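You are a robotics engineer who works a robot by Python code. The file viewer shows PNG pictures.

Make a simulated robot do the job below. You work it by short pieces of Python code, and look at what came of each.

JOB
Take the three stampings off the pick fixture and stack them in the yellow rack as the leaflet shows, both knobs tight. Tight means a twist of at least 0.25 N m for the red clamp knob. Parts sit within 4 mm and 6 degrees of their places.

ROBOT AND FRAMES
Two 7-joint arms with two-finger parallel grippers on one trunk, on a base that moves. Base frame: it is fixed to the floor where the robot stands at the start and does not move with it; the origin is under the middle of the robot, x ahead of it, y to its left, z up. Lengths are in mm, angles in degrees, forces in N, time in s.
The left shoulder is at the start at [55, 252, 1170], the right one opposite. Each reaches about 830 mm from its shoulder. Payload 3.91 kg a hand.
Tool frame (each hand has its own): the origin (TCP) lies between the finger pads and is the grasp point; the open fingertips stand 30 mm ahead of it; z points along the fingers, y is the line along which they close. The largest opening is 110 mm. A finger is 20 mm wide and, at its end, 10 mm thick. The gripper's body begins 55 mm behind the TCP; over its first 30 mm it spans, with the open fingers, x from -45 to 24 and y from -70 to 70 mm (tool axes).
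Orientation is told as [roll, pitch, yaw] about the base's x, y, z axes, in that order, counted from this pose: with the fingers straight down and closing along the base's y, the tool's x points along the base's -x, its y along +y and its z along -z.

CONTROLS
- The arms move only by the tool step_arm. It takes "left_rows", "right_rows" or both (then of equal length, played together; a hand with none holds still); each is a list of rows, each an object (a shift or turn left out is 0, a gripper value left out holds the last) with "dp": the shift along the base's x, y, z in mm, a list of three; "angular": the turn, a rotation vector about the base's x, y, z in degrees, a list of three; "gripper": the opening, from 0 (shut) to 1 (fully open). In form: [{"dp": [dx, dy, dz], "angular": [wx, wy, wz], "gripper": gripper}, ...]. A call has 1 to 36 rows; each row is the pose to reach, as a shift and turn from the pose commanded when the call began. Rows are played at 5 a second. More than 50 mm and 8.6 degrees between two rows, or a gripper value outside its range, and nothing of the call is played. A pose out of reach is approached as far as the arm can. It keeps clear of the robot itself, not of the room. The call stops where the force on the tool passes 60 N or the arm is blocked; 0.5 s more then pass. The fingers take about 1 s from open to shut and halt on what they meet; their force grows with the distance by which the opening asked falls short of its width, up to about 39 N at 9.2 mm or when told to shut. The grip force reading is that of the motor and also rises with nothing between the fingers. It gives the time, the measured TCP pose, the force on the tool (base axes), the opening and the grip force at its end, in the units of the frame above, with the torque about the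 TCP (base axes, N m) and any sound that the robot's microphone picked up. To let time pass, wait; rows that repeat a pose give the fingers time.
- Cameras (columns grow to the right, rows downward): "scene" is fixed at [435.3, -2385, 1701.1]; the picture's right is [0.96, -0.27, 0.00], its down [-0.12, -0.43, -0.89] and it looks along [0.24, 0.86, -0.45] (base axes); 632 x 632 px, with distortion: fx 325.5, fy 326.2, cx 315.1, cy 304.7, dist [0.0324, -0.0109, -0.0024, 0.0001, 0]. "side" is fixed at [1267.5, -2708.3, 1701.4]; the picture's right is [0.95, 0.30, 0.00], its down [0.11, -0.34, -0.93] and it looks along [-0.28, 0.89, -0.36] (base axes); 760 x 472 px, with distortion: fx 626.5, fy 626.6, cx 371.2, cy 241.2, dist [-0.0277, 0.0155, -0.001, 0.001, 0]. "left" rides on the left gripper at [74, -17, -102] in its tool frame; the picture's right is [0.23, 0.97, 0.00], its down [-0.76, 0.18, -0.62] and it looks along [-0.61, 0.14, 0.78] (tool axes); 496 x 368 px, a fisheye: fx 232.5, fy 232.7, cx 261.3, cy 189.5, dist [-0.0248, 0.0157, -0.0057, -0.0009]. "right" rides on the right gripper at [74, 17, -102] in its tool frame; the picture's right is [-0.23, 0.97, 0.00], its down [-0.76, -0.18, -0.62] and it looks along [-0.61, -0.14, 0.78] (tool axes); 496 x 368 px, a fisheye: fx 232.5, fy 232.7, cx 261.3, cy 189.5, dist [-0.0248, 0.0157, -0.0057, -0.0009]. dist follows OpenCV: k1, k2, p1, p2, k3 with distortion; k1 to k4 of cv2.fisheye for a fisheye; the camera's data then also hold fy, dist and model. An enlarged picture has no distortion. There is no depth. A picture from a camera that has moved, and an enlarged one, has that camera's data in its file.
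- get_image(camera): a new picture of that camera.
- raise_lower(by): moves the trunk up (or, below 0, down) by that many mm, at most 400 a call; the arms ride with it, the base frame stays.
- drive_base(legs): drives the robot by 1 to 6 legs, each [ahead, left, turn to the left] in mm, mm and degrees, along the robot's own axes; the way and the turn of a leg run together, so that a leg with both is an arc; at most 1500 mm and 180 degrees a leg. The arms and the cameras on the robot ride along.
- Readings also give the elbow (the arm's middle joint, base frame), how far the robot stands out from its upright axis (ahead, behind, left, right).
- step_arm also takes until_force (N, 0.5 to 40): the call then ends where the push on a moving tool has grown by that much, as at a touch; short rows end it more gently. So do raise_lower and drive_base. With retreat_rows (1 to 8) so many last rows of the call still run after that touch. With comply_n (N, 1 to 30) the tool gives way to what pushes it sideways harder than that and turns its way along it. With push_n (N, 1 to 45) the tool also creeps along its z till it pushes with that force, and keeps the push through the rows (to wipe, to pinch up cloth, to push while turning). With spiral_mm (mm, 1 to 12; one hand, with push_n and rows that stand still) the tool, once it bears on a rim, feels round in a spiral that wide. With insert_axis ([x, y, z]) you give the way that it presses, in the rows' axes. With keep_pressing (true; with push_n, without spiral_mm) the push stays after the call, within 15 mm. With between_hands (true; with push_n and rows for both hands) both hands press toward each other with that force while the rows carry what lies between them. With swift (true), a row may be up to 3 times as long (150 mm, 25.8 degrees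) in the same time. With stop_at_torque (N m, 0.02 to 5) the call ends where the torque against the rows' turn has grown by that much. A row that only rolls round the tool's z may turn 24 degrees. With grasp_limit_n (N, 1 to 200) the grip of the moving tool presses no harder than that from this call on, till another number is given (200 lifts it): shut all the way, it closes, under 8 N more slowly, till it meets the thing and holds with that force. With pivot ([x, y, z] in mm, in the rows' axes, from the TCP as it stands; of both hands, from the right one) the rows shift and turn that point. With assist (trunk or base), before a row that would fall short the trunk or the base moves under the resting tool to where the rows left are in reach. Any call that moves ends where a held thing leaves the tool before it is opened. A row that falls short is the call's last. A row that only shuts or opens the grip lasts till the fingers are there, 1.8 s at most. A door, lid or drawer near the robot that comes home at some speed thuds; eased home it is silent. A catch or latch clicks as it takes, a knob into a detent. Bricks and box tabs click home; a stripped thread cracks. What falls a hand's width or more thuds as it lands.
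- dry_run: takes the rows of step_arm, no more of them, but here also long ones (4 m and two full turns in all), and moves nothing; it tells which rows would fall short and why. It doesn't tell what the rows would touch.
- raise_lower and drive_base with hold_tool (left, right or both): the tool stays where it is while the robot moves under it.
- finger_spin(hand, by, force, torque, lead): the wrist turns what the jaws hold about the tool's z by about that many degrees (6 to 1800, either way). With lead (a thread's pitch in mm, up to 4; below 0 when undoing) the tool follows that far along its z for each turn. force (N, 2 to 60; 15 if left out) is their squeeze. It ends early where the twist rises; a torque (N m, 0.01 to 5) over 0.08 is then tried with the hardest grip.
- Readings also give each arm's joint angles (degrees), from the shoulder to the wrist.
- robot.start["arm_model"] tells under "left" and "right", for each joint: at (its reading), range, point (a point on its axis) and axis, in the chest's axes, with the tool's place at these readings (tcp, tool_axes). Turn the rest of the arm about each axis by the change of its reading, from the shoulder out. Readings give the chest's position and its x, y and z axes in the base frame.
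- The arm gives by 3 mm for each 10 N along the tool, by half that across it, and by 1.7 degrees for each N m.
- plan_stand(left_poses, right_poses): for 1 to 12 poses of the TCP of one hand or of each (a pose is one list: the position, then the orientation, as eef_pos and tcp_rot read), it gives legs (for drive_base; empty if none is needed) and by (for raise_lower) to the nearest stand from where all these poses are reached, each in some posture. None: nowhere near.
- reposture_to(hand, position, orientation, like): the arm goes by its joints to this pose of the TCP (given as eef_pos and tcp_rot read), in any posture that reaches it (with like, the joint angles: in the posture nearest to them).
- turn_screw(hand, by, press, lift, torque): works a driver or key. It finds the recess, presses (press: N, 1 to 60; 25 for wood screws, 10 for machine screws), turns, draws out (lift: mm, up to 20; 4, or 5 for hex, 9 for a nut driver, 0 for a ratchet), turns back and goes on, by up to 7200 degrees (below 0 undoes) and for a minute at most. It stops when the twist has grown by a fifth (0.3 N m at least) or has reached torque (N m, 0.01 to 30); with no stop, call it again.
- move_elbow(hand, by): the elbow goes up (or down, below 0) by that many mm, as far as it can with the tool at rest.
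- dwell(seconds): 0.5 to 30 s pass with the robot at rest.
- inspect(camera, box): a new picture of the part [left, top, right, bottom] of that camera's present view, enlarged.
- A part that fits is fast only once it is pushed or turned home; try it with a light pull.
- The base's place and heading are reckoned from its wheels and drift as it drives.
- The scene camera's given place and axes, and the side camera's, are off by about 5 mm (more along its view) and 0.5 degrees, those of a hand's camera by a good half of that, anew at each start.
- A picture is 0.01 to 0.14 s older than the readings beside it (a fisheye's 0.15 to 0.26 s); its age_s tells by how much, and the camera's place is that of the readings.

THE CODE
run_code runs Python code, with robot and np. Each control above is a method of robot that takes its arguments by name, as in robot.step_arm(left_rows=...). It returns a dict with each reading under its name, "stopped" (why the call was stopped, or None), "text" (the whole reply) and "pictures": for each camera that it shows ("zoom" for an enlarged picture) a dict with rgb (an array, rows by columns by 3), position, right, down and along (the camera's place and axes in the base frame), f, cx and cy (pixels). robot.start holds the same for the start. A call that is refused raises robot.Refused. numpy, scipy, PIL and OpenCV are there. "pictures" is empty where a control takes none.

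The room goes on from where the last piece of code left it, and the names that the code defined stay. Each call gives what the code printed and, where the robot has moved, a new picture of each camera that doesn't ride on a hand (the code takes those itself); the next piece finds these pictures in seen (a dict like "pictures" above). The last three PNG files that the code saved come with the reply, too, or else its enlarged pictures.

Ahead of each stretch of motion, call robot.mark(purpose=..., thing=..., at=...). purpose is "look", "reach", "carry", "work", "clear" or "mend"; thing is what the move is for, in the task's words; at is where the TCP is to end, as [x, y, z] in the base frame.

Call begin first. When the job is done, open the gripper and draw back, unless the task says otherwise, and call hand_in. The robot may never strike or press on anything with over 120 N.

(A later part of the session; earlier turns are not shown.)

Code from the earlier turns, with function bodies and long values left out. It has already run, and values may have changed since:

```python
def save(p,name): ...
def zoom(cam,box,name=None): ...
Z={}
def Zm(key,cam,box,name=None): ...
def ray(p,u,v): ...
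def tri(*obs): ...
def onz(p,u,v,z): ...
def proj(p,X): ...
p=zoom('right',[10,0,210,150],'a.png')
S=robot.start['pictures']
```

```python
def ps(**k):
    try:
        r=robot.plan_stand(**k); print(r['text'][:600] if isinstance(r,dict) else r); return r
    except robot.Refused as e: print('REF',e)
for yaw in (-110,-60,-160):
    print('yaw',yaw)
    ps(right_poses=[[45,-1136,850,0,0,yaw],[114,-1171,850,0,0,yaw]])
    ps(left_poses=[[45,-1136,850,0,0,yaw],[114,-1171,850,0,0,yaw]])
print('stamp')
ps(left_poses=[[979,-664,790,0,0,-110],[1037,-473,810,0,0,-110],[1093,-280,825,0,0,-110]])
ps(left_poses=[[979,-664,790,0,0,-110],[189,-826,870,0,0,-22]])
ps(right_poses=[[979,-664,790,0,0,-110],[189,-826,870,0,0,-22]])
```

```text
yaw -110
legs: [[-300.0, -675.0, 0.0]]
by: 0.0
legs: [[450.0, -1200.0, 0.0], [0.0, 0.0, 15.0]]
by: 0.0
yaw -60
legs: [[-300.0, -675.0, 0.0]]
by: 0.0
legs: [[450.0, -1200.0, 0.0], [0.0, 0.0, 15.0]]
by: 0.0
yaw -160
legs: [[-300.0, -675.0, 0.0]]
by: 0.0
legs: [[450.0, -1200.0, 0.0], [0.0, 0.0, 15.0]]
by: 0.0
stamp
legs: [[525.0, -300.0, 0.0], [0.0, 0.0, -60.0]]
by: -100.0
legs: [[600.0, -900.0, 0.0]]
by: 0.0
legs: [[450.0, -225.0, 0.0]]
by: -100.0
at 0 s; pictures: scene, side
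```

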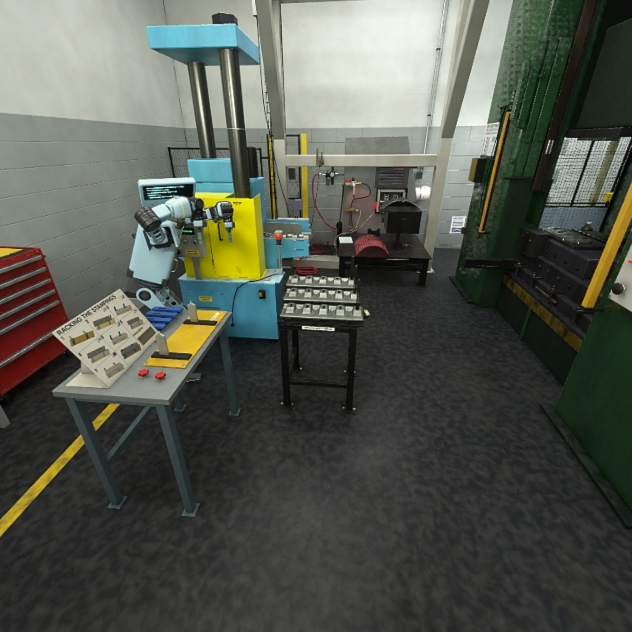

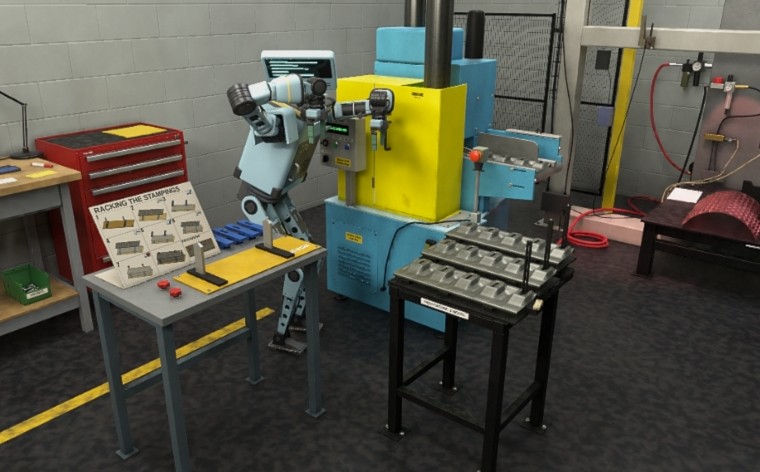

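```python
for x in (550,600,650,700,750,800,850,900):
    r=robot.plan_stand(right_poses=[[x,-252,850,0,0,0]]); print(x,r['text'].replace('\n',' | '))
for y in (-700,-800,-850,-900,-950,-1000):
    r=robot.plan_stand(right_poses=[[100,y,850,0,0,-90]]); print(y,r['text'].replace('\n',' | '))
for x in (600,650,700,750,800,850):
    r=robot.dry_run(right_rows=[{'dp':[x-286.7,-252+323.8,850-1190.3]}]); print(x,r['text'])
```

```text
550 legs: [] | by: 0.0
600 legs: [[75.0, 0.0, 0.0]] | by: 0.0
650 legs: [[75.0, 0.0, 0.0]] | by: -100.0
700 legs: [[150.0, 0.0, 0.0]] | by: 0.0
750 legs: [[225.0, 0.0, 0.0]] | by: 0.0
800 legs: [[225.0, 0.0, 0.0]] | by: -100.0
850 legs: [[300.0, 0.0, 0.0]] | by: 0.0
900 legs: [[375.0, 0.0, 0.0]] | by: 0.0
-700 legs: [] | by: 0.0
-800 legs: [[0.0, -75.0, 0.0]] | by: 0.0
-850 legs: [[150.0, -150.0, 0.0]] | by: 0.0
-900 legs: [[150.0, -150.0, 0.0]] | by: -100.0
-950 legs: [[300.0, -225.0, 0.0], [0.0, 0.0, -15.0]] | by: -100.0
-1000 legs: [[-375.0, -450.0, 0.0]] | by: -100.0
600 right hand would fall short: row 1 (row 1: joint 1, 2 at its end (1 is at the shoulder); short by 13.0 mm and 0.0 degrees; another posture of the arm reaches the last pose; with assist the robot looks for a place from which the rows are in reach)
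650 right hand would fall short: row 1 (row 1: joint 1, 2 at its end (1 is at the shoulder); short by 59.0 mm and 0.0 degrees; another posture of the arm reaches the last pose; with assist the robot looks for a place from which the rows are in reach)
700 right hand would fall short: row 1 (row 1: joint 1, 2 at its end (1 is at the shoulder); short by 110.0 mm and 0.0 degrees; the last pose is in reach with the trunk moved by -50.0 mm; with assist the robot looks for a place from which the rows are in reach)
750 right hand would fall short: row 1 (row 1: joint 1, 2 at its end (1 is at the shoulder); short by 159.0 mm and 0.0 degrees; no clear posture reaches the last pose from here; it does with the base 100.0 mm ahead and 0.0 to the left and the trunk moved by -150.0; with assist the robot looks for a place from which the rows are in reach)
800 right hand would fall short: row 1 (row 1: joint 1, 2 at its end (1 is at the shoulder); short by 209.0 mm and 0.0 degrees; no clear posture reaches the last pose from here; it does with the base 200.0 mm ahead and 0.0 to the left; with assist the robot looks for a place from which the rows are in reach)
850 right hand would fall short: row 1 (row 1: joint 2 at its end (1 is at the shoulder); short by 261.0 mm and 0.0 degrees; no clear posture reaches the last pose from here; it does with the base 200.0 mm ahead and 0.0 to the left and the trunk moved by -150.0; with assist the robot looks for a place from which the rows are in reach)
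at 0 s; pictures: scene, side
```

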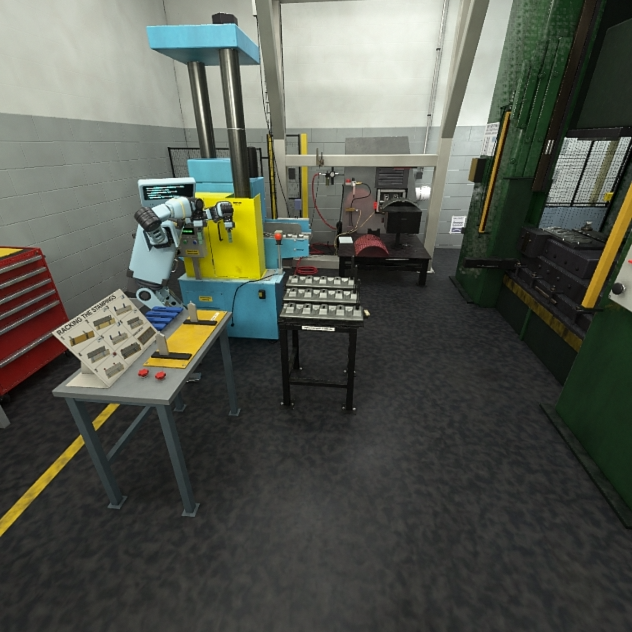

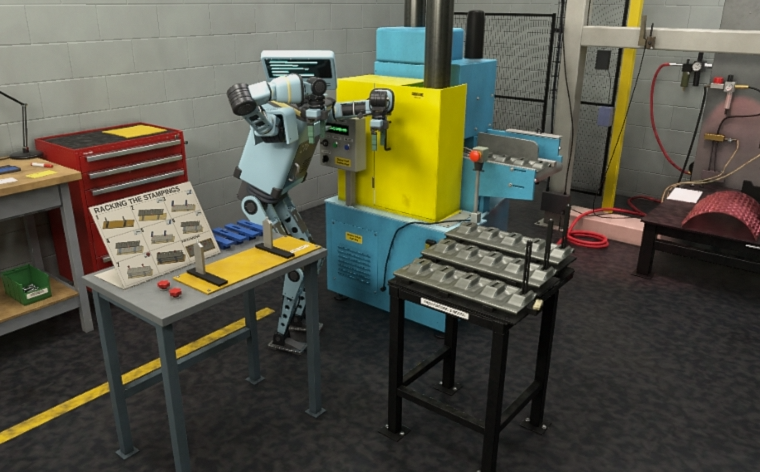

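```python
Zm('s10','side',[225,140,335,260],'a.png')
Zm('s11','side',[255,250,345,430],'b.png')
Zm('c9','scene',[120,255,200,335],'c.png')
```

```text
s10 (473, 760, 3) 2462.8 739.1 398.3
s11 (473, 760, 3) 1637.8 566.9 -23.2
c9 (632, 632, 3) 2587.5 1539.0 391.4
at 0 s; pictures: a.png, b.png, c.png
```

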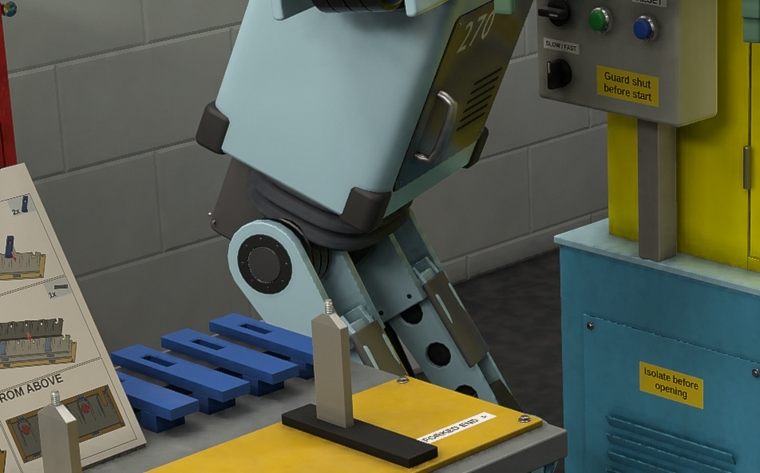

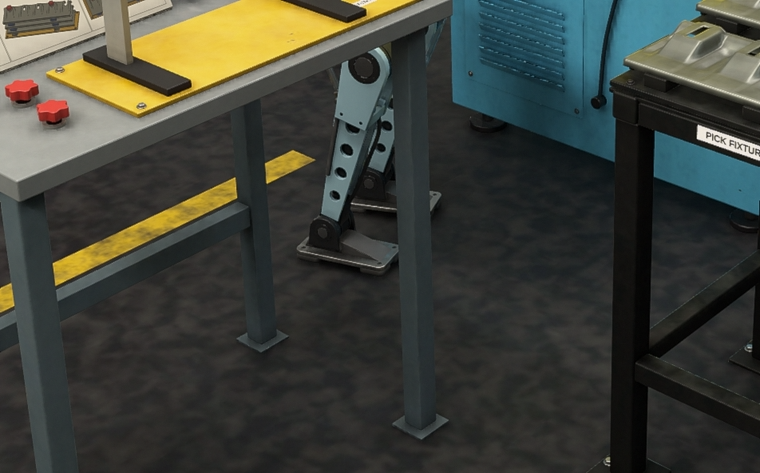

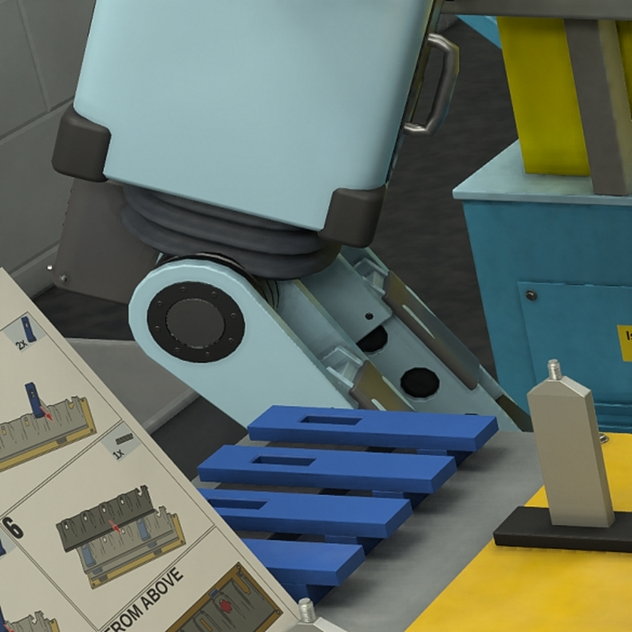

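```python
Zm('s12','side',[310,60,570,340],'a.png')
Zm('c10','scene',[170,180,330,345],'b.png')
Zm('l1','left',[270,0,496,230],'c.png')
```

```text
s12 (473, 760, 3) 1054.1 263.8 305.7
c10 (632, 632, 3) 1256.4 565.7 476.7
l1 (496, 496, 3) 203.7 59.1 436.6
at 0 s; pictures: a.png, b.png, c.png
```

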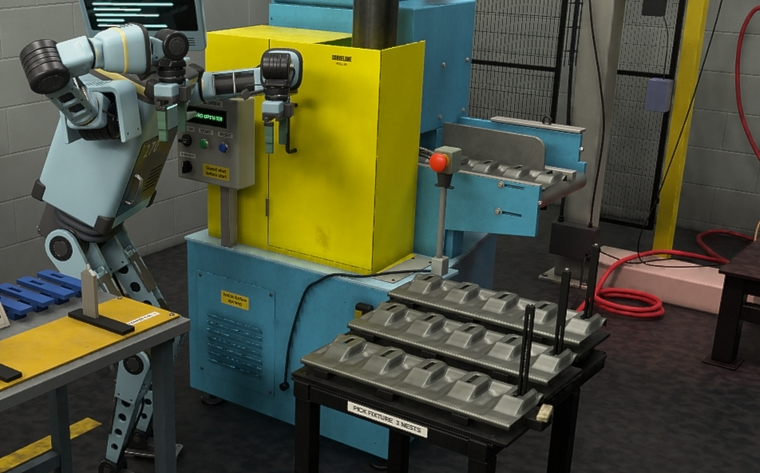

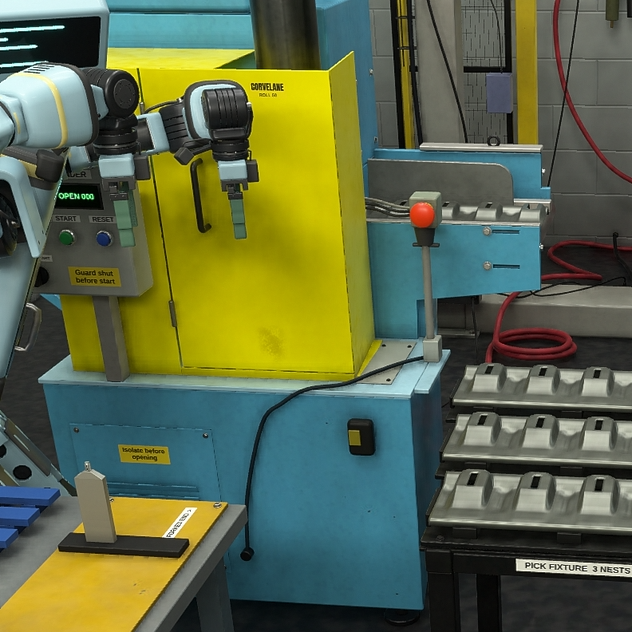

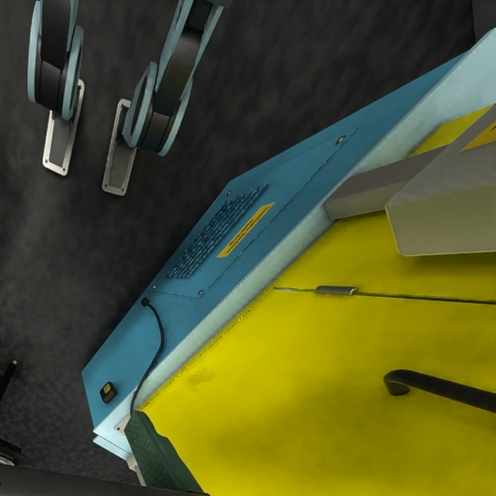

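```python
from scipy.spatial.transform import Rotation as Rot
from scipy.optimize import least_squares
R0=np.diag([-1.,1,-1])
def Rtool(rpy): return Rot.from_euler('xyz',rpy,degrees=True).as_matrix()@R0
st=robot.start
META={}   # picture key -> (cam, stand, tcp, Rtool)
def camof(k):
    if k in META: return META[k][0]
    return {'s':'side','S':'side','c':'scene','C':'scene'}[k[0]]
for k,h in (('R','right'),('r0','right'),('L','left'),('l1','left')):
    META[k]=(h,0,np.array(st[h+'_eef_pos']),Rtool(st[h+'_tcp_rot']))
OBS={}; KNOWN={}  # KNOWN: name->(stand, X in odometry frame, sigma)
def ob(name,*o): OBS.setdefault(name,[]); OBS[name]=[x for x in OBS[name] if x[0] not in [y[0] for y in o]]+list(o)
ob('A1',('s1',280,197),('c1',184,347)); ob('A2',('s1',451,248),('c1',371,356)); ob('A3',('s1',630,302),('c1',561,365)); ob('A4',('s2',232,298),('c2',236,423))
ob('B1',('s1',466,52),('c1',213,171)); ob('B2',('s1',631,96),('c1',385,178)); ob('B3',('s3',402,325),('c1',559,186)); ob('B4',('s3',583,374),('c2',223,277))
ob('C1',('s3',227,105),('c1',233,21)); ob('C2',('s3',386,144),('c1',394,27)); ob('C3',('s3',552,184),('c1',554,34)); ob('C4',('s3',724,226),('c2',207,152))
ob('postA',('s2',377,108),('c2',409,162)); ob('postB',('s2',470,18),('c2',380,34))
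ob('fb1',('s1',93,335),('c1',87,521)); ob('fb2',('s2',283,443),('c2',402,581))
ob('stud1',('s4',398,60),('c4',251,59)); ob('stud2',('s5',248,45),('c5',163,140),('r0',282,409))
ob('knob1',('s4',181,331),('c4',103,452)); ob('knob2',('s4',256,380),('c4',265,480))
ob('b1',('s4',272,290),('c4',136,363),('r0',58,308)); ob('b2',('s4',468,377),('c4',489,388),('r0',155,432)); ob('b3',('s5',609,262),('c5',523,256),('r0',438,469.5)); ob('b4',('s5',385,189),('r0',426,369.5))
ob('sp4s',('s6',468,141),('c6',293,202)); ob('sp3s',('s6',343,181),('c6',219,264))
ob('sp3a',('s6',216,163),('c6',84,276),('r0',257,31)); ob('sp4a',('s6',345,121),('c6',163,212),('r0',331,51))
ob('sp3c',('s6',514,263),('c6',448,288),('r0',328,296)); ob('sp2c',('s6',380,309),('c6',378,361),('r0',275,286))
ob('estop',('s12',438,162),('c10',422,215))
ob('pressc',('s10',555,238),('c9',453,192))
ob('pbolt',('s10',590,326),('c9',531,294),('l1',341,139))
def toolpt(r,h,p): return np.array(r[h+'_eef_pos'])+Rtool(r[h+'_tcp_rot'])@np.array(p,float)
ob('fR',('s9',136,369),('c8',203,528)); KNOWN['fR']=(0,toolpt(st,'right',[0,-65,30]),1.0)
ob('fL',('s9',533,415),('c8',489,509)); KNOWN['fL']=(0,toolpt(st,'left',[0,-65,30]),1.0)
ob('fR2',('s9',207,333)); KNOWN['fR2']=(0,toolpt(st,'right',[0,55,30]),1.0)
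ob('fL2',('s9',582,380)); KNOWN['fL2']=(0,toolpt(st,'left',[0,55,30]),1.0)
LEVEL=[(['b1','b2','b3','b4'],0.4),(['stud1','stud2'],0.4),(['fb1','fb2'],0.5),(['A1','A2','A3','A4'],0.7),(['B1','B2','B3','B4'],0.7),(['C1','C2','C3','C4'],0.7),(['knob1','knob2'],1.0)]
CAMS=['side','scene','left','right']; CAL={c:np.zeros(6) for c in CAMS}; DRIFT={0:np.zeros(3)}; SPOS={0:np.zeros(2)}; PT={}
TOOLOBS=[]  # (picture key, u, v, point in tool frame) for hand cameras
def Dmat(k,DR=None):
    d=(DR or DRIFT)[k]; R=Rot.from_euler('z',d[2],degrees=True).as_matrix(); c=np.array([*SPOS[k],0])
    return R, c-R@c+np.array([d[0],d[1],0])
def cp(k,CA=None,DR=None):
    "picture k with corrected camera, in the true frame"
    CA=CA or CAL; p=dict(Z[k]); c=camof(k); e=CA[c]
    A=np.stack([p['right'],p['down'],p['along']],1); pos=np.array(p['position'],float)
    if c in('side','scene'):
        A=A@Rot.from_rotvec(e[3:],degrees=True).as_matrix(); pos=pos+A@e[:3]
    else:
        _,s,t,Rt=META[k][:4]
        A=Rt@Rot.from_rotvec(e[3:],degrees=True).as_matrix()@Rt.T@A; pos=pos+Rt@e[:3]
        R,tt=Dmat(s,DR); A=R@A; pos=R@pos+tt
    p['position']=pos; p['right'],p['down'],p['along']=A.T; return p
_rc={}
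def cray(k,u,v):
    if (k,u,v) not in _rc:
        p=Z[k]; o,d=ray(p,u,v); _rc[(k,u,v)]=np.stack([p['right'],p['down'],p['along']])@d
    return _rc[(k,u,v)]
SIG={'side':0.00035,'scene':0.0005,'left':0.003,'right':0.003}
def fit(verbose=True):
    names=[n for n in OBS]; stands=sorted(k for k in DRIFT if k>0)
    x0=[CAL[c] for c in CAMS]+[DRIFT[k] for k in stands]
    for n in names:
        if n not in PT: PT[n]=KNOWN[n][1] if n in KNOWN else tri(*[(cp(o[0]),o[1],o[2]) for o in OBS[n]])[0]
        x0.append(PT[n])
    x0=np.concatenate(x0); keys={o[0] for n in names for o in OBS[n]}|{o[0] for o in TOOLOBS}
    def unpack(x):
        CA={c:x[6*i:6*i+6] for i,c in enumerate(CAMS)}; DR={0:np.zeros(3)}; j=24
        for k in stands: DR[k]=x[j:j+3]; j+=3
        return CA,DR,{n:x[j+3*i:j+3*i+3] for i,n in enumerate(names)}
    def res(x,lab=None):
        CA,DR,P=unpack(x); out=[]; cams={k:cp(k,CA,DR) for k in keys}
        AA={k:np.stack([p['right'],p['down'],p['along']]) for k,p in cams.items()}
        for c in CAMS: out.append(CA[c]/(np.array([4,4,8,.35,.35,.35]) if c in('side','scene') else np.array([2,2,2,.25,.25,.25])))
        prev=0
        for k in stands: out.append((DR[k]-DR[prev])/np.array([8,8,.8])); prev=k
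        for n in names:
            for o in OBS[n]:
                k,u,v=o[:3]; d=AA[k]@(P[n]-cams[k]['position']); d=d/np.linalg.norm(d)
                e=(d-cray(k,u,v))/(o[3] if len(o)>3 else SIG[camof(k)]); out.append(e)
                if lab is not None: lab.append((n,k,np.linalg.norm(e)))
            if n in KNOWN:
                s,X,sg=KNOWN[n]; R,t=Dmat(s,DR); out.append((P[n]-(R@X+t))/sg)
        for k,u,v,q in TOOLOBS:
            _,s,t,Rt=META[k][:4]; R,tt=Dmat(s,DR); X=R@(t+Rt@np.array(q,float))+tt
            d=AA[k]@(X-cams[k]['position']); d/=np.linalg.norm(d); e=(d-cray(k,u,v))/0.004; out.append(e)
            if lab is not None: lab.append((str(q),k,np.linalg.norm(e)))
        for g,sg in LEVEL:
            z=np.array([P[n][2] for n in g if n in P]); out.append((z-z.mean())/sg)
        return np.concatenate(out)
    s=least_squares(res,x0,loss='soft_l1',f_scale=2.0,x_scale='jac',max_nfev=40)
    CA,DR,P=unpack(s.x); CAL.update(CA); DRIFT.update(DR); PT.update(P); lab=[]; res(s.x,lab)
    if verbose:
        for c in CAMS: print(c,np.round(CAL[c],2).tolist())
        print('drift',{k:np.round(v,2).tolist() for k,v in DRIFT.items()})
        print('worst',[(a,b,round(c,1)) for a,b,c in sorted(lab,key=lambda t:-t[2])[:8]])
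fit()
for n in PT: print(n,PT[n])
```

```text
side [-0.37, -1.41, 1.82, -0.05, 0.38, -0.23]
scene [0.74, 0.59, 3.06, 0.47, -0.45, -0.23]
left [0.24, -0.25, 0.07, 0.06, 0.04, -0.06]
right [0.97, -1.03, -0.11, 0.14, 0.13, 0.04]
drift {0: [0.0, 0.0, 0.0]}
worst [('sp3c', 'c6', np.float64(1.8)), ('sp3c', 's6', np.float64(1.4)), ('stud1', 's4', np.float64(1.1)), ('estop', 'c10', np.float64(0.9)), ('postA', 'c2', np.float64(0.8)), ('estop', 's12', np.float64(0.7)), ('stud1', 'c4', np.float64(0.7)), ('b3', 's5', np.float64(0.7))]
A1 [ 785.7 -511.6  756. ]
A2 [ 885.7 -549.9  755.9]
A3 [ 985.5 -589.3  756. ]
A4 [1085.6 -627.5  755.7]
B1 [ 845.9 -308.9  772. ]
B2 [ 945.8 -346.6  771.9]
B3 [1045.  -386.7  772. ]
B4 [1144.7 -425.9  772. ]
C1 [ 903.3 -102.6  786.8]
C2 [1003.8 -141.7  786.8]
C3 [1103.5 -179.7  786.7]
C4 [1202.5 -217.9  786.8]
postA [1188.  -658.1  949.3]
postB [1248.6 -452.4  963.2]
fb1 [ 710.4 -610.7  707.6]
fb2 [1147.9 -782.6  707.7]
stud1 [  88.4 -953.   926.4]
stud2 [ 205.2 -653.   926.5]
knob1 [   19.9 -1077.3   805.5]
knob2 [   92.8 -1117.1   805.3]
b1 [  15.5 -987.8  791.1]
b2 [  178.8 -1052.3   791. ]
b3 [ 370.8 -563.4  791. ]
b4 [ 207.1 -499.1  791.1]
sp4s [  16.1 -460.5  812.1]
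sp3s [  -9.  -518.4  811.4]
sp3a [ -68.9 -513.3  810.6]
sp4a [ -44.2 -452.3  811. ]
sp3c [  99.3 -580.   812.6]
sp2c [  75.4 -642.7  812.5]
estop [850.  318.6 994.9]
pressc [-19.9 505.8 625.9]
pbolt [ 43.8 477.9 506.1]
fR [ 286.1 -388.8 1160.6]
fL [ 457.5  -77.9 1076.6]
fR2 [ 287.1 -268.6 1160.5]
fL2 [ 457.7   42.3 1077. ]
at 0 s; pictures: none, as the robot has not moved
```

```python
def T(*o): 
    X,e=tri(*[(cp(k),u,v) for k,u,v in o]); return X,e
def OZ(k,u,v,z): return onz(cp(k),u,v,z)
def PJ(k,X): return proj(cp(k),X)
TH=np.radians(-21.3); U=np.array([np.cos(TH),np.sin(TH),0]); V=np.array([-np.sin(TH),np.cos(TH),0])
def rm(X): X=np.array(X,float); return np.array([X@U,X@V,X[2]])
def wd(u,v,z): return U*u+V*v+np.array([0,0,z])
print('angles',[np.degrees(np.arctan2(*(PT[b]-PT[a])[1::-1])).round(2) for a,b in (('A1','A4'),('B1','B4'),('C1','C4'),('stud1','stud2'),('b1','b4'),('b2','b3'),('fb1','fb2'))])
for n in PT: print(n,rm(PT[n]),end='; ')
print()
def show(n,*o): X,e=T(*o); print(n,'room',rm(X),'base',X,e)
show('hip',('s10',262,263),('c9',196,320))
show('front bumper',('s10',365,232),('c9',367,247))
show('rear bumper',('s10',198,141),('c9',53,164))
show('handle',('s10',457,105),('c9',457,60))
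show('rearplate',('s10',214,228),('c9',57,285))
print('knee', [ (lambda o,d: o+d*(y-o[1])/d[1])(*ray(cp('s11'),364,67)) for y in (-150,-180)])
print('feet',[OZ('s11',u,v,20) for u,v in [(298,250),(382,268),(398,248),(441,194)]])
print('feet L',[OZ('l1',u,v,20) for u,v in [(43,170),(67,176),(103,191),(126,195)]])
show('knee',('s11',364,67),('l1',33,55))
print('table legs',[rm(OZ('s11',u,v,3)) for u,v in [(420,424),(262,339)]],[rm(OZ('C',u,v,0)) for u,v in [(117,503),(190,511),(235,413),(180,408)]])
print('fixture feet',[rm(OZ('C',u,v,0)) for u,v in [(287,405),(350,409),(297,369),(350,372)]])
show('table corner',('s5',688,284),('c5',601,258))
print('table',[rm(OZ('r0',u,v,782)) for u,v in [(416,32),(451,484)]],[rm(OZ('C',u,v,782)) for u,v in [(53,391),(170,401)]])
show('fixture plate corner',('s1',36,337),('c1',29,536))
show('leaflet top right',('s8',154,65),('C',119,289)); show('leaflet top left',('S',88,208),('C',54,333)); show('leaflet bottom left',('S',124,288),('C',109,388))
print('leaflet bottom right',rm(OZ('s4',543,147,782)),rm(OZ('r0',217,270,782)))
show('press top right',('s12',389,289),('c10',413,391))
show('guard top right',('s12',381,49),('c10',329,70))
show('guard handle',('s12',297,151),('c10',209,228))
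show('panel corner',('s12',238,188),('c10',143,295))
show('postC',('s12',595,245),('c10',632,300))
```

```text
angles [np.float64(-21.14), np.float64(-21.38), np.float64(-21.07), np.float64(68.74), np.float64(68.59), np.float64(68.56), np.float64(-21.45)]
A1 [ 917.9 -191.2  756. ]; A2 [1024.9 -190.6  755.9]; A3 [1132.2 -191.1  756. ]; A4 [1239.4 -190.3  755.7]; B1 [900.3  19.5 772. ]; B2 [1007.1   20.6  771.9]; B3 [1114.    19.3  772. ]; B4 [1221.2   19.   772. ]; C1 [878.9 232.5 786.8]; C2 [986.7 232.6 786.8]; C3 [1093.4  233.5  786.7]; C4 [1199.5  233.8  786.8]; postA [1345.9 -181.6  949.3]; postB [1327.7   32.1  963.2]; fb1 [ 883.7 -310.9  707.6]; fb2 [1353.7 -312.2  707.7]; stud1 [ 428.6 -855.8  926.4]; stud2 [ 428.4 -533.8  926.5]; knob1 [ 409.9 -996.5  805.5]; knob2 [  492.3 -1007.1   805.3]; b1 [ 373.3 -914.7  791.1]; b2 [ 548.8 -915.5  791. ]; b3 [ 550.1 -390.2  791. ]; b4 [ 374.3 -389.8  791.1]; sp4s [ 182.3 -423.2  812.1]; sp3s [ 180.  -486.3  811.4]; sp3a [ 122.3 -503.2  810.6]; sp4a [ 123.2 -437.5  811. ]; sp3c [ 303.2 -504.3  812.6]; sp2c [ 303.7 -571.4  812.5]; estop [676.2 605.7 994.9]; pressc [-202.3  464.   625.9]; pbolt [-132.8  461.1  506.1]; fR [ 407.8 -258.3 1160.6]; fL [ 454.5   93.6 1076.6]; fR2 [ 365.  -146.  1160.5]; fL2 [ 411.1  205.6 1077. ]; 
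hip room [ -68.6 -198.4  779.6] base [-136.  -159.9  779.6] [0.5, 0.5]
front bumper room [  75.9 -160.6  837.9] base [  12.4 -177.2  837.9] [0.1, 0.1]
rear bumper room [-142.2 -222.3  925.8] base [-213.2 -155.5  925.8] [2.0, 2.0]
handle room [130.4 -56.9 975.6] base [ 100.9 -100.4  975.6] [5.2, 5.2]
rearplate room [-240.7 -129.2  773.6] base [-271.2  -33.   773.6] [0.4, 0.4]
knee [array([  72.6, -150. ,  444.1]), array([  86.6, -180. ,  458.9])]
feet [array([ -90.3, -144.9,   20. ]), array([  96. , -156.1,   20. ]), array([ 95.9, -76. ,  20. ]), array([ 95.1, 159. ,  20. ])]
feet L [array([ 108.3, -155.8,   20. ]), array([101.8, -67.1,  20. ]), array([105.5,  75.2,  20. ]), array([ 94.7, 164.6,  20. ])]
knee room [ 126.4 -116.6  446.2] base [  75.4 -154.6  446.2] [0.6, 0.6]
table legs [array([ 530.6, -408.2,    3. ]), array([ 131.4, -406.8,    3. ])] [array([  126.4, -1086.4,     0. ]), array([  524.2, -1089.4,     0. ]), array([ 533. , -410.3,    0. ]), array([ 127.6, -402.4,    0. ])]
fixture feet [array([ 882.1, -296.5,    0. ]), array([1336.5, -288.3,   -0. ]), array([889.4, 125.9,   0. ]), array([1333. ,  132.5,    0. ])]
table corner room [ 587.9 -368.9  780.9] base [ 413.7 -557.3  780.9] [0.2, 0.2]
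table [array([  89.7, -363.8,  782. ]), array([ 584.4, -367.5,  782. ])] [array([   96.5, -1124.9,   782. ]), array([  597.3, -1133.4,   782. ])]
fixture plate corner room [ 852.9 -319.3  700.8] base [ 678.7 -607.3  700.8] [0.4, 0.4]
leaflet top right room [ 143.9 -669.6 1041.7] base [-109.1 -676.1 1041.7] [0.5, 0.5]
leaflet top left room [  187.9 -1106.9  1053.1] base [ -227.  -1099.5  1053.1] [0.1, 0.1]
leaflet bottom left room [  316.2 -1091.5   790. ] base [ -101.9 -1131.8   790. ] [1.7, 1.7]
leaflet bottom right [ 301.3 -668.8  782. ] [ 297.5 -666.9  782. ]
press top right room [697.1 338.3 685.8] base [772.4  62.  685.8] [3.0, 3.0]
guard top right room [ 519.9  516.9 1310.9] base [ 672.1  292.7 1310.9] [1.9, 1.9]
guard handle room [221.  528.6 973.8] base [398.  412.2 973.8] [1.2, 1.2]
panel corner room [133.5 347.2 877.6] base [250.5 275.  877.6] [0.6, 0.6]
postC room [1136.   689.5  802.5] base [1308.8  229.8  802.5] [13.7, 13.7]
at 0 s; pictures: none, as the robot has not moved
```

```python
AM=st['arm_model']
def rv(a,t):
    a=np.array(a); K=np.array([[0,-a[2],a[1]],[a[2],0,-a[0]],[-a[1],a[0],0]]); return np.eye(3)+np.sin(t)*K+(1-np.cos(t))*K@K
AX={h:np.array(AM[h]['axis'])/np.linalg.norm(AM[h]['axis'],axis=1)[:,None] for h in AM}
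def fk(h,q):
    m=AM[h]; R=np.eye(3); t=np.zeros(3); P=[];A=[]
    for i in range(7):
        p=np.array(m['point'][i]); P.append(R@p+t); A.append(R@AX[h][i])
        Ri=rv(AX[h][i],np.radians(q[i]-m['at'][i])); t=t+R@(p-Ri@p); R=R@Ri
    return R@np.array(m['tcp'])+t, R@np.array(m['tool_axes']).T, np.array(P), np.array(A)
CH=np.array(st['chest axes']).T; CP=np.array(st['chest position'])
for h in AM:
    x,R,P,A=fk(h,AM[h]['at']); print(h,CH@x+CP,np.round(CH@R,2).tolist(),CH@P[3]+CP,CH@P[1]+CP, np.linalg.norm(P[3]-P[1]),np.linalg.norm(P[5]-P[3]),np.linalg.norm(x-P[5]))
RNG=np.array(AM['left']['range'])
def ik(h,x,R,q0,it=60):
    q=np.array(q0,float); mid=RNG.mean(1); half=(RNG[:,1]-RNG[:,0])/2
    for _ in range(it):
        xc,Rc,P,A=fk(h,q); e=np.r_[x-xc,200*Rot.from_matrix(R@Rc.T).as_rotvec()]
        J=np.r_[np.cross(A,xc-P).T,200*A.T]; Ji=J.T@np.linalg.inv(J@J.T+100*np.eye(6))
        g=-((q-mid)/half)**5*0.15
        dq=Ji@e+(np.eye(7)-Ji@J)@g; dq*=min(1,0.35/np.abs(dq).max())
        q=np.clip(q+np.degrees(dq),RNG[:,0],RNG[:,1])
    xc,Rc,P,A=fk(h,q); err=np.linalg.norm(np.r_[x-xc,200*Rot.from_matrix(R@Rc.T).as_rotvec()])
    return q,err,P
def tochest(stand,u,v,z,yawroom,dz=0):
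    a,b,hd=stand; Rb=rv([0,0,1],np.radians(hd)); p=Rb.T@np.array([u-a,v-b,z-dz]); R=Rb.T@Rtool([0,0,yawroom])
    return CH.T@(p-CP),CH.T@R
def track(h,stand,path,q0,dz=0,pr=True):
    q=np.array(q0,float); out=[]
    for i,w in enumerate(path):
        if i==0: q,err,P=ik(h,*tochest(stand,*w,dz),q,120)
        else:
            for s in np.linspace(0,1,7)[1:]:
                q,err,P=ik(h,*tochest(stand,*(np.array(path[i-1])*(1-s)+np.array(w)*s),dz),q,12)
        mg=np.minimum(q-RNG[:,0],RNG[:,1]-q).min(); out.append((err,mg))
        if pr: print(w,np.round(q).astype(int).tolist(),'err',round(err,1),'mg',round(mg),'elbow',(CH@P[3]+CP).round())
    return q,out
stand=(540,-185,-72)
for y0 in (90,-90):
  for g in ((1132,-205,750),(1093,218,780)):
    print('left',y0); track('left',stand,[(*g,y0),(g[0],g[1],1000,y0),(1050,-350,1000,y0+10),(800,-600,1000,y0+60),(443,-641,1000,y0+90),(443,-641,820,y0+90)],AM['left']['at'])
for y0 in (180,0):
    print('right',y0); track('right',stand,[(262,-613,806,y0),(262,-423,806,y0),(300,-520,950,y0),(508,-534,950,y0),(508,-534,835,y0),(508,-856,950,y0),(508,-856,835,y0)],AM['right']['at'])
```

```text
left [ 458.4  -13.3 1105.4] [[-1.0, -0.0, 0.0], [-0.0, 1.0, 0.0], [-0.0, 0.0, -1.0]] [ 385.6  275.1 1213.6] [  55.2  252.  1169.8] 334.1586898466057 308.6896823672602 190.053624011751
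right [ 286.9 -323.7 1189.5] [[-1.0, 0.0, 0.0], [0.0, 1.0, 0.0], [-0.0, 0.0, -1.0]] [  65.2 -535.9 1345.7] [  55.2 -252.  1169.8] 334.140254982844 308.713556553644 190.0931613709446
left 90
(1132, -205, 750, 90) [81, 102, -110, 112, 73, -39, 172] err 22.8 mg 0 elbow [  14.  583. 1184.]
(1132, -205, 1000, 90) [75, 129, -69, 127, 103, -69, 162] err 0.1 mg 10 elbow [ -87.  527. 1295.]
(1050, -350, 1000, 100) [12, 147, -27, 132, 139, -30, 172] err 23.4 mg 0 elbow [ 136.  445. 1431.]
(800, -600, 1000, 150) [-4, 147, 10, 131, 164, 11, 172] err 264.5 mg 0 elbow [ 209.  429. 1408.]
(443, -641, 1000, 180) [-46, 147, 73, 100, -74, 65, 172] err 385.6 mg 0 elbow [ 334.  409. 1265.]
(443, -641, 820, 180) [-66, 147, 73, 99, -100, 74, 172] err 434.9 mg 0 elbow [ 350.  409. 1165.]
left 90
(1093, 218, 780, 90) [102, 147, -139, 83, 115, -39, 81] err 8.1 mg 0 elbow [-212.  450. 1200.]
(1093, 218, 1000, 90) [66, 147, -123, 95, 146, -48, 63] err 77.2 mg 0 elbow [-136.  454. 1354.]
(1050, -350, 1000, 100) [12, 147, -27, 132, 139, -30, 172] err 23.4 mg 0 elbow [ 136.  445. 1431.]
(800, -600, 1000, 150) [-4, 147, 10, 131, 164, 11, 172] err 264.5 mg 0 elbow [ 209.  429. 1408.]
(443, -641, 1000, 180) [-46, 147, 73, 100, -74, 65, 172] err 385.6 mg 0 elbow [ 334.  409. 1265.]
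(443, -641, 820, 180) [-66, 147, 73, 99, -100, 74, 172] err 434.9 mg 0 elbow [ 350.  409. 1165.]
left -90
(1132, -205, 750, -90) [39, 102, -76, 112, 74, -31, 3] err 0.0 mg 32 elbow [  52.  584. 1209.]
(1132, -205, 1000, -90) [68, 131, -66, 127, 106, -64, -20] err 0.0 mg 16 elbow [ -76.  521. 1320.]
(1050, -350, 1000, -80) [57, 102, -35, 132, 97, -82, 26] err 0.0 mg 12 elbow [  46.  581. 1229.]
(800, -600, 1000, -30) [117, 32, -91, 104, 93, -90, 114] err 0.0 mg 25 elbow [ 353.  403. 1188.]
(443, -641, 1000, 0) [119, -23, -92, 55, 97, -89, 155] err 53.0 mg 0 elbow [ 349.   94. 1195.]
(443, -641, 820, 0) [88, -23, -88, 46, 64, -85, 148] err 83.9 mg 0 elbow [ 321.   94. 1044.]
left -90
(1093, 218, 780, -90) [102, 147, -138, 83, 114, -40, -99] err 11.6 mg 0 elbow [-212.  450. 1198.]
(1093, 218, 1000, -90) [67, 147, -122, 96, 144, -49, -115] err 84.8 mg 0 elbow [-140.  455. 1350.]
(1050, -350, 1000, -80) [39, 112, -24, 132, 101, -71, 24] err 0.0 mg 12 elbow [  52.  565. 1286.]
(800, -600, 1000, -30) [-46, 147, 67, 104, 105, -74, 112] err 29.8 mg 0 elbow [ 334.  410. 1264.]
(443, -641, 1000, 0) [-53, 147, 79, 99, 100, -75, 172] err 386.7 mg 0 elbow [ 343.  408. 1235.]
(443, -641, 820, 0) [-66, 147, 74, 99, 80, -75, 172] err 435.4 mg 0 elbow [ 350.  409. 1165.]
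right 180
(262, -613, 806, 180) [-32, 115, 9, 125, -109, 43, -14] err 0.0 mg 19 elbow [ 189. -553. 1227.]
(262, -423, 806, 180) [-4, 98, -39, 144, -152, 59, 9] err 77.1 mg 0 elbow [  89. -584. 1184.]
(300, -520, 950, 180) [21, 111, -15, 144, -95, 64, -9] err 74.4 mg 0 elbow [  89. -565. 1281.]
(508, -534, 950, 180) [-43, 146, 59, 137, -88, 65, 25] err 0.1 mg 1 elbow [ 327. -418. 1271.]
(508, -534, 835, 180) [-60, 147, 52, 130, -110, 60, 31] err 14.6 mg 0 elbow [ 347. -413. 1185.]
(508, -856, 950, 180) [-55, 147, 61, 66, -70, 73, -39] err 61.2 mg 0 elbow [ 346. -411. 1214.]
(508, -856, 835, 180) [-66, 147, 58, 60, -72, 63, -40] err 98.6 mg 0 elbow [ 348. -412. 1157.]
right 0
(262, -613, 806, 0) [95, 83, -106, 125, -113, 64, -172] err 112.2 mg 0 elbow [ 118. -579. 1140.]
(262, -423, 806, 0) [37, 95, -78, 144, -151, 61, -172] err 80.7 mg 0 elbow [  61. -586. 1171.]
(300, -520, 950, 0) [11, 137, -15, 144, -94, 35, -172] err 112.7 mg 0 elbow [ 135. -484. 1396.]
(508, -534, 950, 0) [-43, 146, 60, 137, -89, 65, -155] err 0.1 mg 1 elbow [ 327. -418. 1270.]
(508, -534, 835, 0) [-58, 147, 50, 130, -109, 59, -148] err 20.5 mg 0 elbow [ 347. -414. 1192.]
(508, -856, 950, 0) [-62, 147, 75, 65, -81, 80, -172] err 176.6 mg 0 elbow [ 350. -409. 1186.]
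(508, -856, 835, 0) [-66, 147, 70, 60, -80, 68, -172] err 212.8 mg 0 elbow [ 350. -410. 1163.]
at 0 s; pictures: none, as the robot has not moved
```

```python
def zat(key,cam,X,half,name=None):
    k={'side':'S','scene':'C'}[cam]; u,v=PJ(k,X)[0]
    hx=half; hy=half*(473/760 if cam=='side' else 1)
    return Zm(key,cam,[int(round(u-hx)),int(round(v-hy)),int(round(u+hx)),int(round(v+hy))],name)
zat('s13','side',PT['A3']+[0,-20,-15],32,'a.png')
zat('c11','scene',PT['A3']+[0,-20,-15],16,'b.png')
zat('s14','side',wd(1346,-191,756),32,'c.png')
```

```text
s13 (473, 760, 3) 7432.4 -769.0 -254.4
c11 (632, 632, 3) 5096.6 160.8 232.9
s14 (473, 760, 3) 7368.1 -1407.8 -374.8
at 0 s; pictures: a.png, b.png, c.png
```

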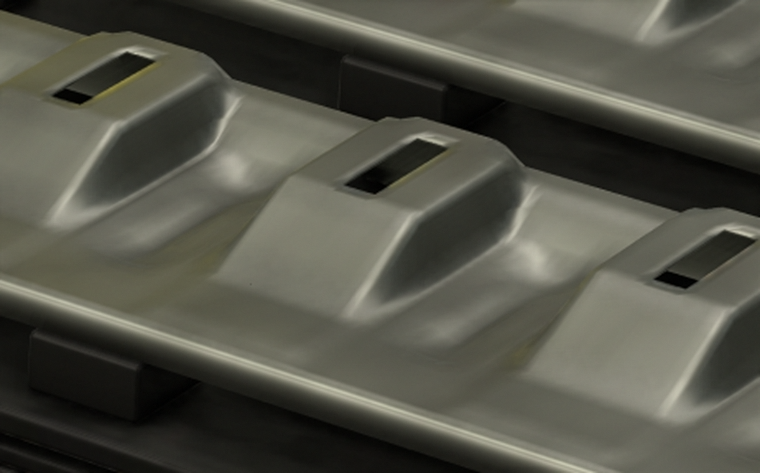

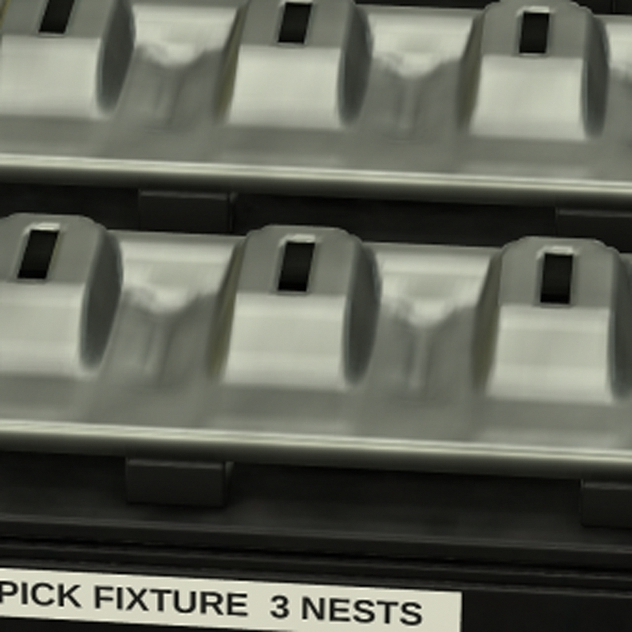

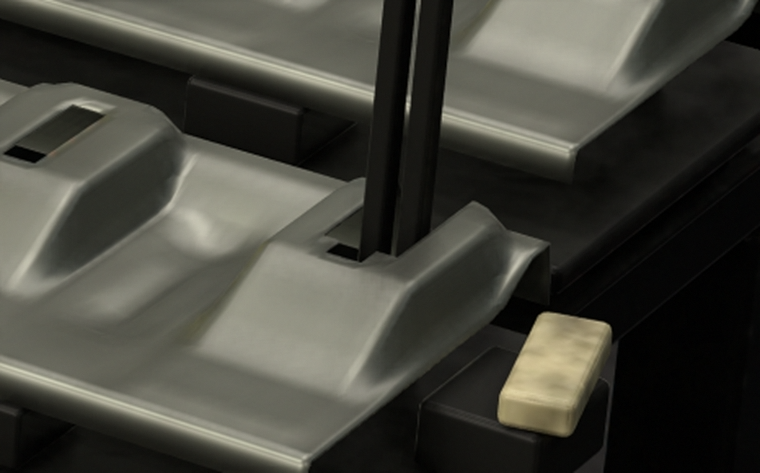

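```python
A3=rm(PT['A3'])
def rel(X): return rm(X)-A3
for n,a,b in [('top FL',(291,178),(240,290)),('top FR',(414,211),(346,295)),('foot FL',(218,280),(224,383)),('foot FR',(349,316),(347,389)),('slot FL',(343,186),(277,291)),('slot FR',(376,195),(306,292)),('slot BR',(448,146),(313,243)),('slot BL',(417,138),(285,241))]:
    X,e=T(('s13',*a),('c11',*b)); print(n,rel(X),e)
for n,a in [('top FL',(291,178)),('top FR',(414,211)),('top BR',(505,150)),('BL',(385,119)),('BR2',(430,118)),('slot FL',(343,186)),('slot FR',(376,195)),('slot BR',(448,146)),('slot BL',(417,138))]: print(n,rel(OZ('s13',*a,756)))
for a in [(349,316),(218,280),(400,297),(510,233)]: print([rel(OZ('s13',*a,z)) for z in (731,735)])
print('fork',[rel(OZ('s14',*a,756)) for a in [(322,252),(358,262),(318,236),(396,260),(474,202),(366,178),(410,281),(270,240)]])
X,e=T(('s14',308,458),('c3',478,405)); print('front right corner',rel(X),e)
X,e=T(('s14',549,242),('c3',476,245)); print('back right corner',rel(X),e)
X,e=T(('s1',76,272),('c1',55,463)); print('front left corner',rel(X),e)
o,d=ray(cp('s14'),549,305); t=(X[0]-o[0]); 
Xb,_=T(('s14',549,242),('c3',476,245)); s=np.linalg.norm((Xb-o)[:2])/np.linalg.norm(d[:2]); print('rear flange bottom',rel(o+d*s))
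Xb,_=T(('s14',308,458),('c3',478,405)); o,d=ray(cp('s14'),308,484); s=np.linalg.norm((Xb-o)[:2])/np.linalg.norm(d[:2]); print('front flange bottom',rel(o+d*s))
print('post',[rel(OZ('c3',*a,756)) for a in [(391,262),(427,262),(385,262),(433,262)]])
print('cream',rel(T(('s14',566,436),('c3',563,352))[0]))
```

```text
top FL [-21.2 -27.6   0.7] [1.0, 1.0]
top FR [ 22.1 -27.6   1.4] [0.4, 0.4]
foot FL [-24.2 -63.3 -22.8] [0.3, 0.3]
foot FR [ 26.  -70.7 -17.9] [0.4, 0.4]
slot FL [ -6.5 -21.5  -1. ] [0.0, 0.0]
slot FR [  5.4 -21.9  -0.5] [0.1, 0.1]
slot BR [ 4.8 22.6  0.1] [0.4, 0.4]
slot BL [-7.  24.1 -0.7] [0.0, 0.0]
top FL [-20.9 -28.6   0. ]
top FR [ 21.  -25.7   0. ]
top BR [19.6 32.2  0. ]
BL [-21.5  29.1   0. ]
BR2 [-11.   38.8   0. ]
slot FL [ -5.4 -23.5   0. ]
slot FR [  5.9 -22.8   0. ]
slot BR [ 4.3 23.6  0. ]
slot BL [-6.3 22.7  0. ]
[array([ 18.1, -56.5, -25. ]), array([ 22.3, -64. , -21. ])]
[array([-26.3, -59.9, -25. ]), array([-21.9, -67.3, -21. ])]
[array([ 23.2, -34.8, -25. ]), array([ 27.4, -42.4, -21. ])]
[array([ 25.8,  27.8, -25. ]), array([ 30.,  20., -21.])]
fork [array([207.2, -23.1,   0. ]), array([218.4, -22.5,   0. ]), array([201.4, -14. ,   0. ]), array([226.5, -14.2,   0. ]), array([226.8,  37.1,   0. ]), array([194.3,  32. ,   0. ]), array([235.9, -24.5,   0. ]), array([191.6, -25.5,   0. ])]
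front right corner [ 247.6 -109.1  -19.6] [0.3, 0.3]
back right corner [249.7  41.1  -7.8] [0.1, 0.1]
front left corner [-266.8 -110.5  -19.6] [1.1, 1.1]
rear flange bottom [251.6  41.9 -28.1]
front flange bottom [ 248.2 -108.9  -28.1]
post [array([205.6,   1.4,   0. ]), array([223.7,   3.3,   0. ]), array([202.5,   1.1,   0. ]), array([226.7,   3.7,   0. ])]
cream [292.1 -34.3 -28. ]
at 0 s; pictures: none, as the robot has not moved
```

```python
GA=(1132,-218,768); GB=(1114,-8,784); GC=(1093,206,799); RK=(455,-641)
def up(g,z,dv=0,du=0): return (g[0]+du,g[1]+dv,z)
seed=[110,10,80,80,-90,95,144]
for stand in [(660,-40,-20),(650,-60,-10)]:
    print('--- A',stand)
    q,_=track('right',stand,[(*GA,90),(*up(GA,810),90),(*up(GA,900,-60),90),(1030,-350,1010,105),(800,-600,1010,150),(*RK,1010,180),(*RK,840,180)],seed)
    print('spacers')
    q,_=track('right',stand,[(*RK,840,180),(*RK,1000,180),(350,-500,950,90),(275,-423,900,0),(275,-423,826,0),(275,-450,980,0),(521,-856,980,0),(521,-856,860,0),(521,-856,980,0),(275,-486,980,0),(275,-486,826,0),(275,-486,980,0),(521,-534,980,0),(521,-534,860,0)],q)
```

```text
--- A (660, -40, -20)
(1132, -218, 768, 90) [91, 8, -94, 72, -110, 77, 137] err 0.0 mg 31 elbow [ 362. -268. 1039.]
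(1132, -218, 810, 90) [96, 9, -94, 77, -106, 79, 139] err 0.0 mg 32 elbow [ 372. -277. 1066.]
(1132, -278, 900, 90) [108, 19, -96, 85, -95, 82, 137] err 0.0 mg 33 elbow [ 378. -330. 1135.]
(1030, -350, 1010, 105) [123, 40, -97, 112, -83, 87, 126] err 0.0 mg 28 elbow [ 325. -445. 1212.]
(800, -600, 1010, 150) [104, 99, -76, 124, -86, 93, 36] err 0.0 mg 20 elbow [  34. -585. 1181.]
(455, -641, 1010, 180) [91, 147, -88, 117, -76, 74, -57] err 45.0 mg 0 elbow [-188. -458. 1270.]
(455, -641, 840, 180) [58, 128, -111, 112, -62, 21, -63] err 0.0 mg 19 elbow [ -58. -532. 1312.]
spacers
(455, -641, 840, 180) [45, 125, -106, 112, -37, 14, -83] err 0.0 mg 22 elbow [ -15. -541. 1323.]
(455, -641, 1000, 180) [41, 147, -96, 117, -27, 34, -93] err 24.3 mg 0 elbow [ -29. -458. 1419.]
(350, -500, 950, 90) [31, 141, -130, 126, 44, 24, -94] err 0.1 mg 6 elbow [   1. -477. 1411.]
(275, -423, 900, 0) [-29, 95, -111, 118, 95, 74, -44] err 0.0 mg 26 elbow [  49. -586. 1179.]
(275, -423, 826, 0) [-28, 90, -100, 113, 102, 64, -46] err 0.0 mg 31 elbow [  28. -585. 1155.]
(275, -450, 980, 0) [-35, 101, -117, 118, 87, 84, -38] err 0.0 mg 26 elbow [  78. -584. 1200.]
(521, -856, 980, 0) [-23, 128, -77, 66, 41, 63, 58] err 0.0 mg 19 elbow [ 189. -533. 1291.]
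(521, -856, 860, 0) [-15, 112, -59, 61, 12, 47, 73] err 0.0 mg 35 elbow [ 129. -571. 1239.]
(521, -856, 980, 0) [4, 124, -73, 66, 6, 56, 76] err 0.0 mg 23 elbow [ 117. -545. 1318.]
(275, -486, 980, 0) [39, 143, -142, 114, 32, 34, 1] err 0.1 mg 4 elbow [ -35. -465. 1410.]
(275, -486, 826, 0) [40, 107, -147, 108, 85, 43, -35] err 51.2 mg 0 elbow [   7. -575. 1241.]
(275, -486, 980, 0) [-33, 104, -117, 114, 85, 81, -31] err 0.0 mg 30 elbow [  95. -581. 1213.]
(521, -534, 980, 0) [-26, 147, -93, 143, 79, 51, -7] err 41.8 mg 0 elbow [ 252. -458. 1344.]
(521, -534, 860, 0) [-9, 131, -79, 138, 114, 26, -38] err 0.1 mg 6 elbow [ 163. -523. 1332.]
--- A (650, -60, -10)
(1132, -218, 768, 90) [87, 19, -89, 81, -113, 79, 144] err 0.1 mg 28 elbow [ 348. -330. 1028.]
(1132, -218, 810, 90) [93, 20, -90, 86, -109, 81, 147] err 0.1 mg 25 elbow [ 357. -339. 1056.]
(1132, -278, 900, 90) [106, 30, -93, 94, -97, 84, 145] err 0.1 mg 27 elbow [ 355. -394. 1128.]
(1030, -350, 1010, 105) [122, 52, -95, 120, -84, 89, 133] err 0.0 mg 24 elbow [ 283. -494. 1202.]
(800, -600, 1010, 150) [92, 118, -70, 132, -82, 84, 36] err 0.0 mg 12 elbow [ -61. -560. 1226.]
(455, -641, 1010, 180) [81, 147, -99, 123, -69, 62, -67] err 165.4 mg 0 elbow [-170. -458. 1306.]
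(455, -641, 840, 180) [59, 132, -128, 112, -24, 12, -100] err 0.1 mg 15 elbow [ -78. -516. 1325.]
spacers
(455, -641, 840, 180) [59, 132, -128, 112, -25, 12, -99] err 0.1 mg 15 elbow [ -79. -516. 1325.]
(455, -641, 1000, 180) [37, 147, -116, 118, -2, 31, -120] err 35.4 mg 0 elbow [ -22. -456. 1423.]
(350, -500, 950, 90) [35, 133, -147, 123, 63, 38, -114] err 52.3 mg 0 elbow [ -14. -508. 1373.]
(275, -423, 900, 0) [-40, 77, -107, 112, 99, 83, -44] err 0.0 mg 26 elbow [ -38. -570. 1132.]
(275, -423, 826, 0) [-35, 74, -100, 107, 105, 73, -45] err 0.0 mg 31 elbow [ -49. -564. 1112.]
(275, -450, 980, 0) [-45, 81, -114, 112, 92, 93, -40] err 0.0 mg 21 elbow [ -21. -577. 1153.]
(521, -856, 980, 0) [-20, 121, -96, 71, 55, 66, 46] err 0.0 mg 26 elbow [ 152. -553. 1277.]
(521, -856, 860, 0) [-11, 109, -84, 66, 39, 49, 54] err 0.0 mg 38 elbow [ 103. -576. 1235.]
(521, -856, 980, 0) [-3, 122, -97, 71, 39, 59, 53] err 0.0 mg 25 elbow [ 118. -551. 1306.]
(275, -486, 980, 0) [-38, 85, -121, 109, 92, 93, -34] err 0.1 mg 22 elbow [  -2. -581. 1156.]
(275, -486, 826, 0) [-33, 80, -101, 102, 101, 70, -34] err 0.0 mg 33 elbow [ -21. -574. 1126.]
(275, -486, 980, 0) [-44, 85, -115, 109, 91, 92, -34] err 0.0 mg 22 elbow [  -2. -581. 1159.]
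(521, -534, 980, 0) [-29, 137, -105, 144, 83, 62, -18] err 0.1 mg 0 elbow [ 228. -499. 1313.]
(521, -534, 860, 0) [-16, 121, -90, 138, 110, 43, -36] err 0.1 mg 6 elbow [ 148. -552. 1282.]
at 0 s; pictures: none, as the robot has not moved
```

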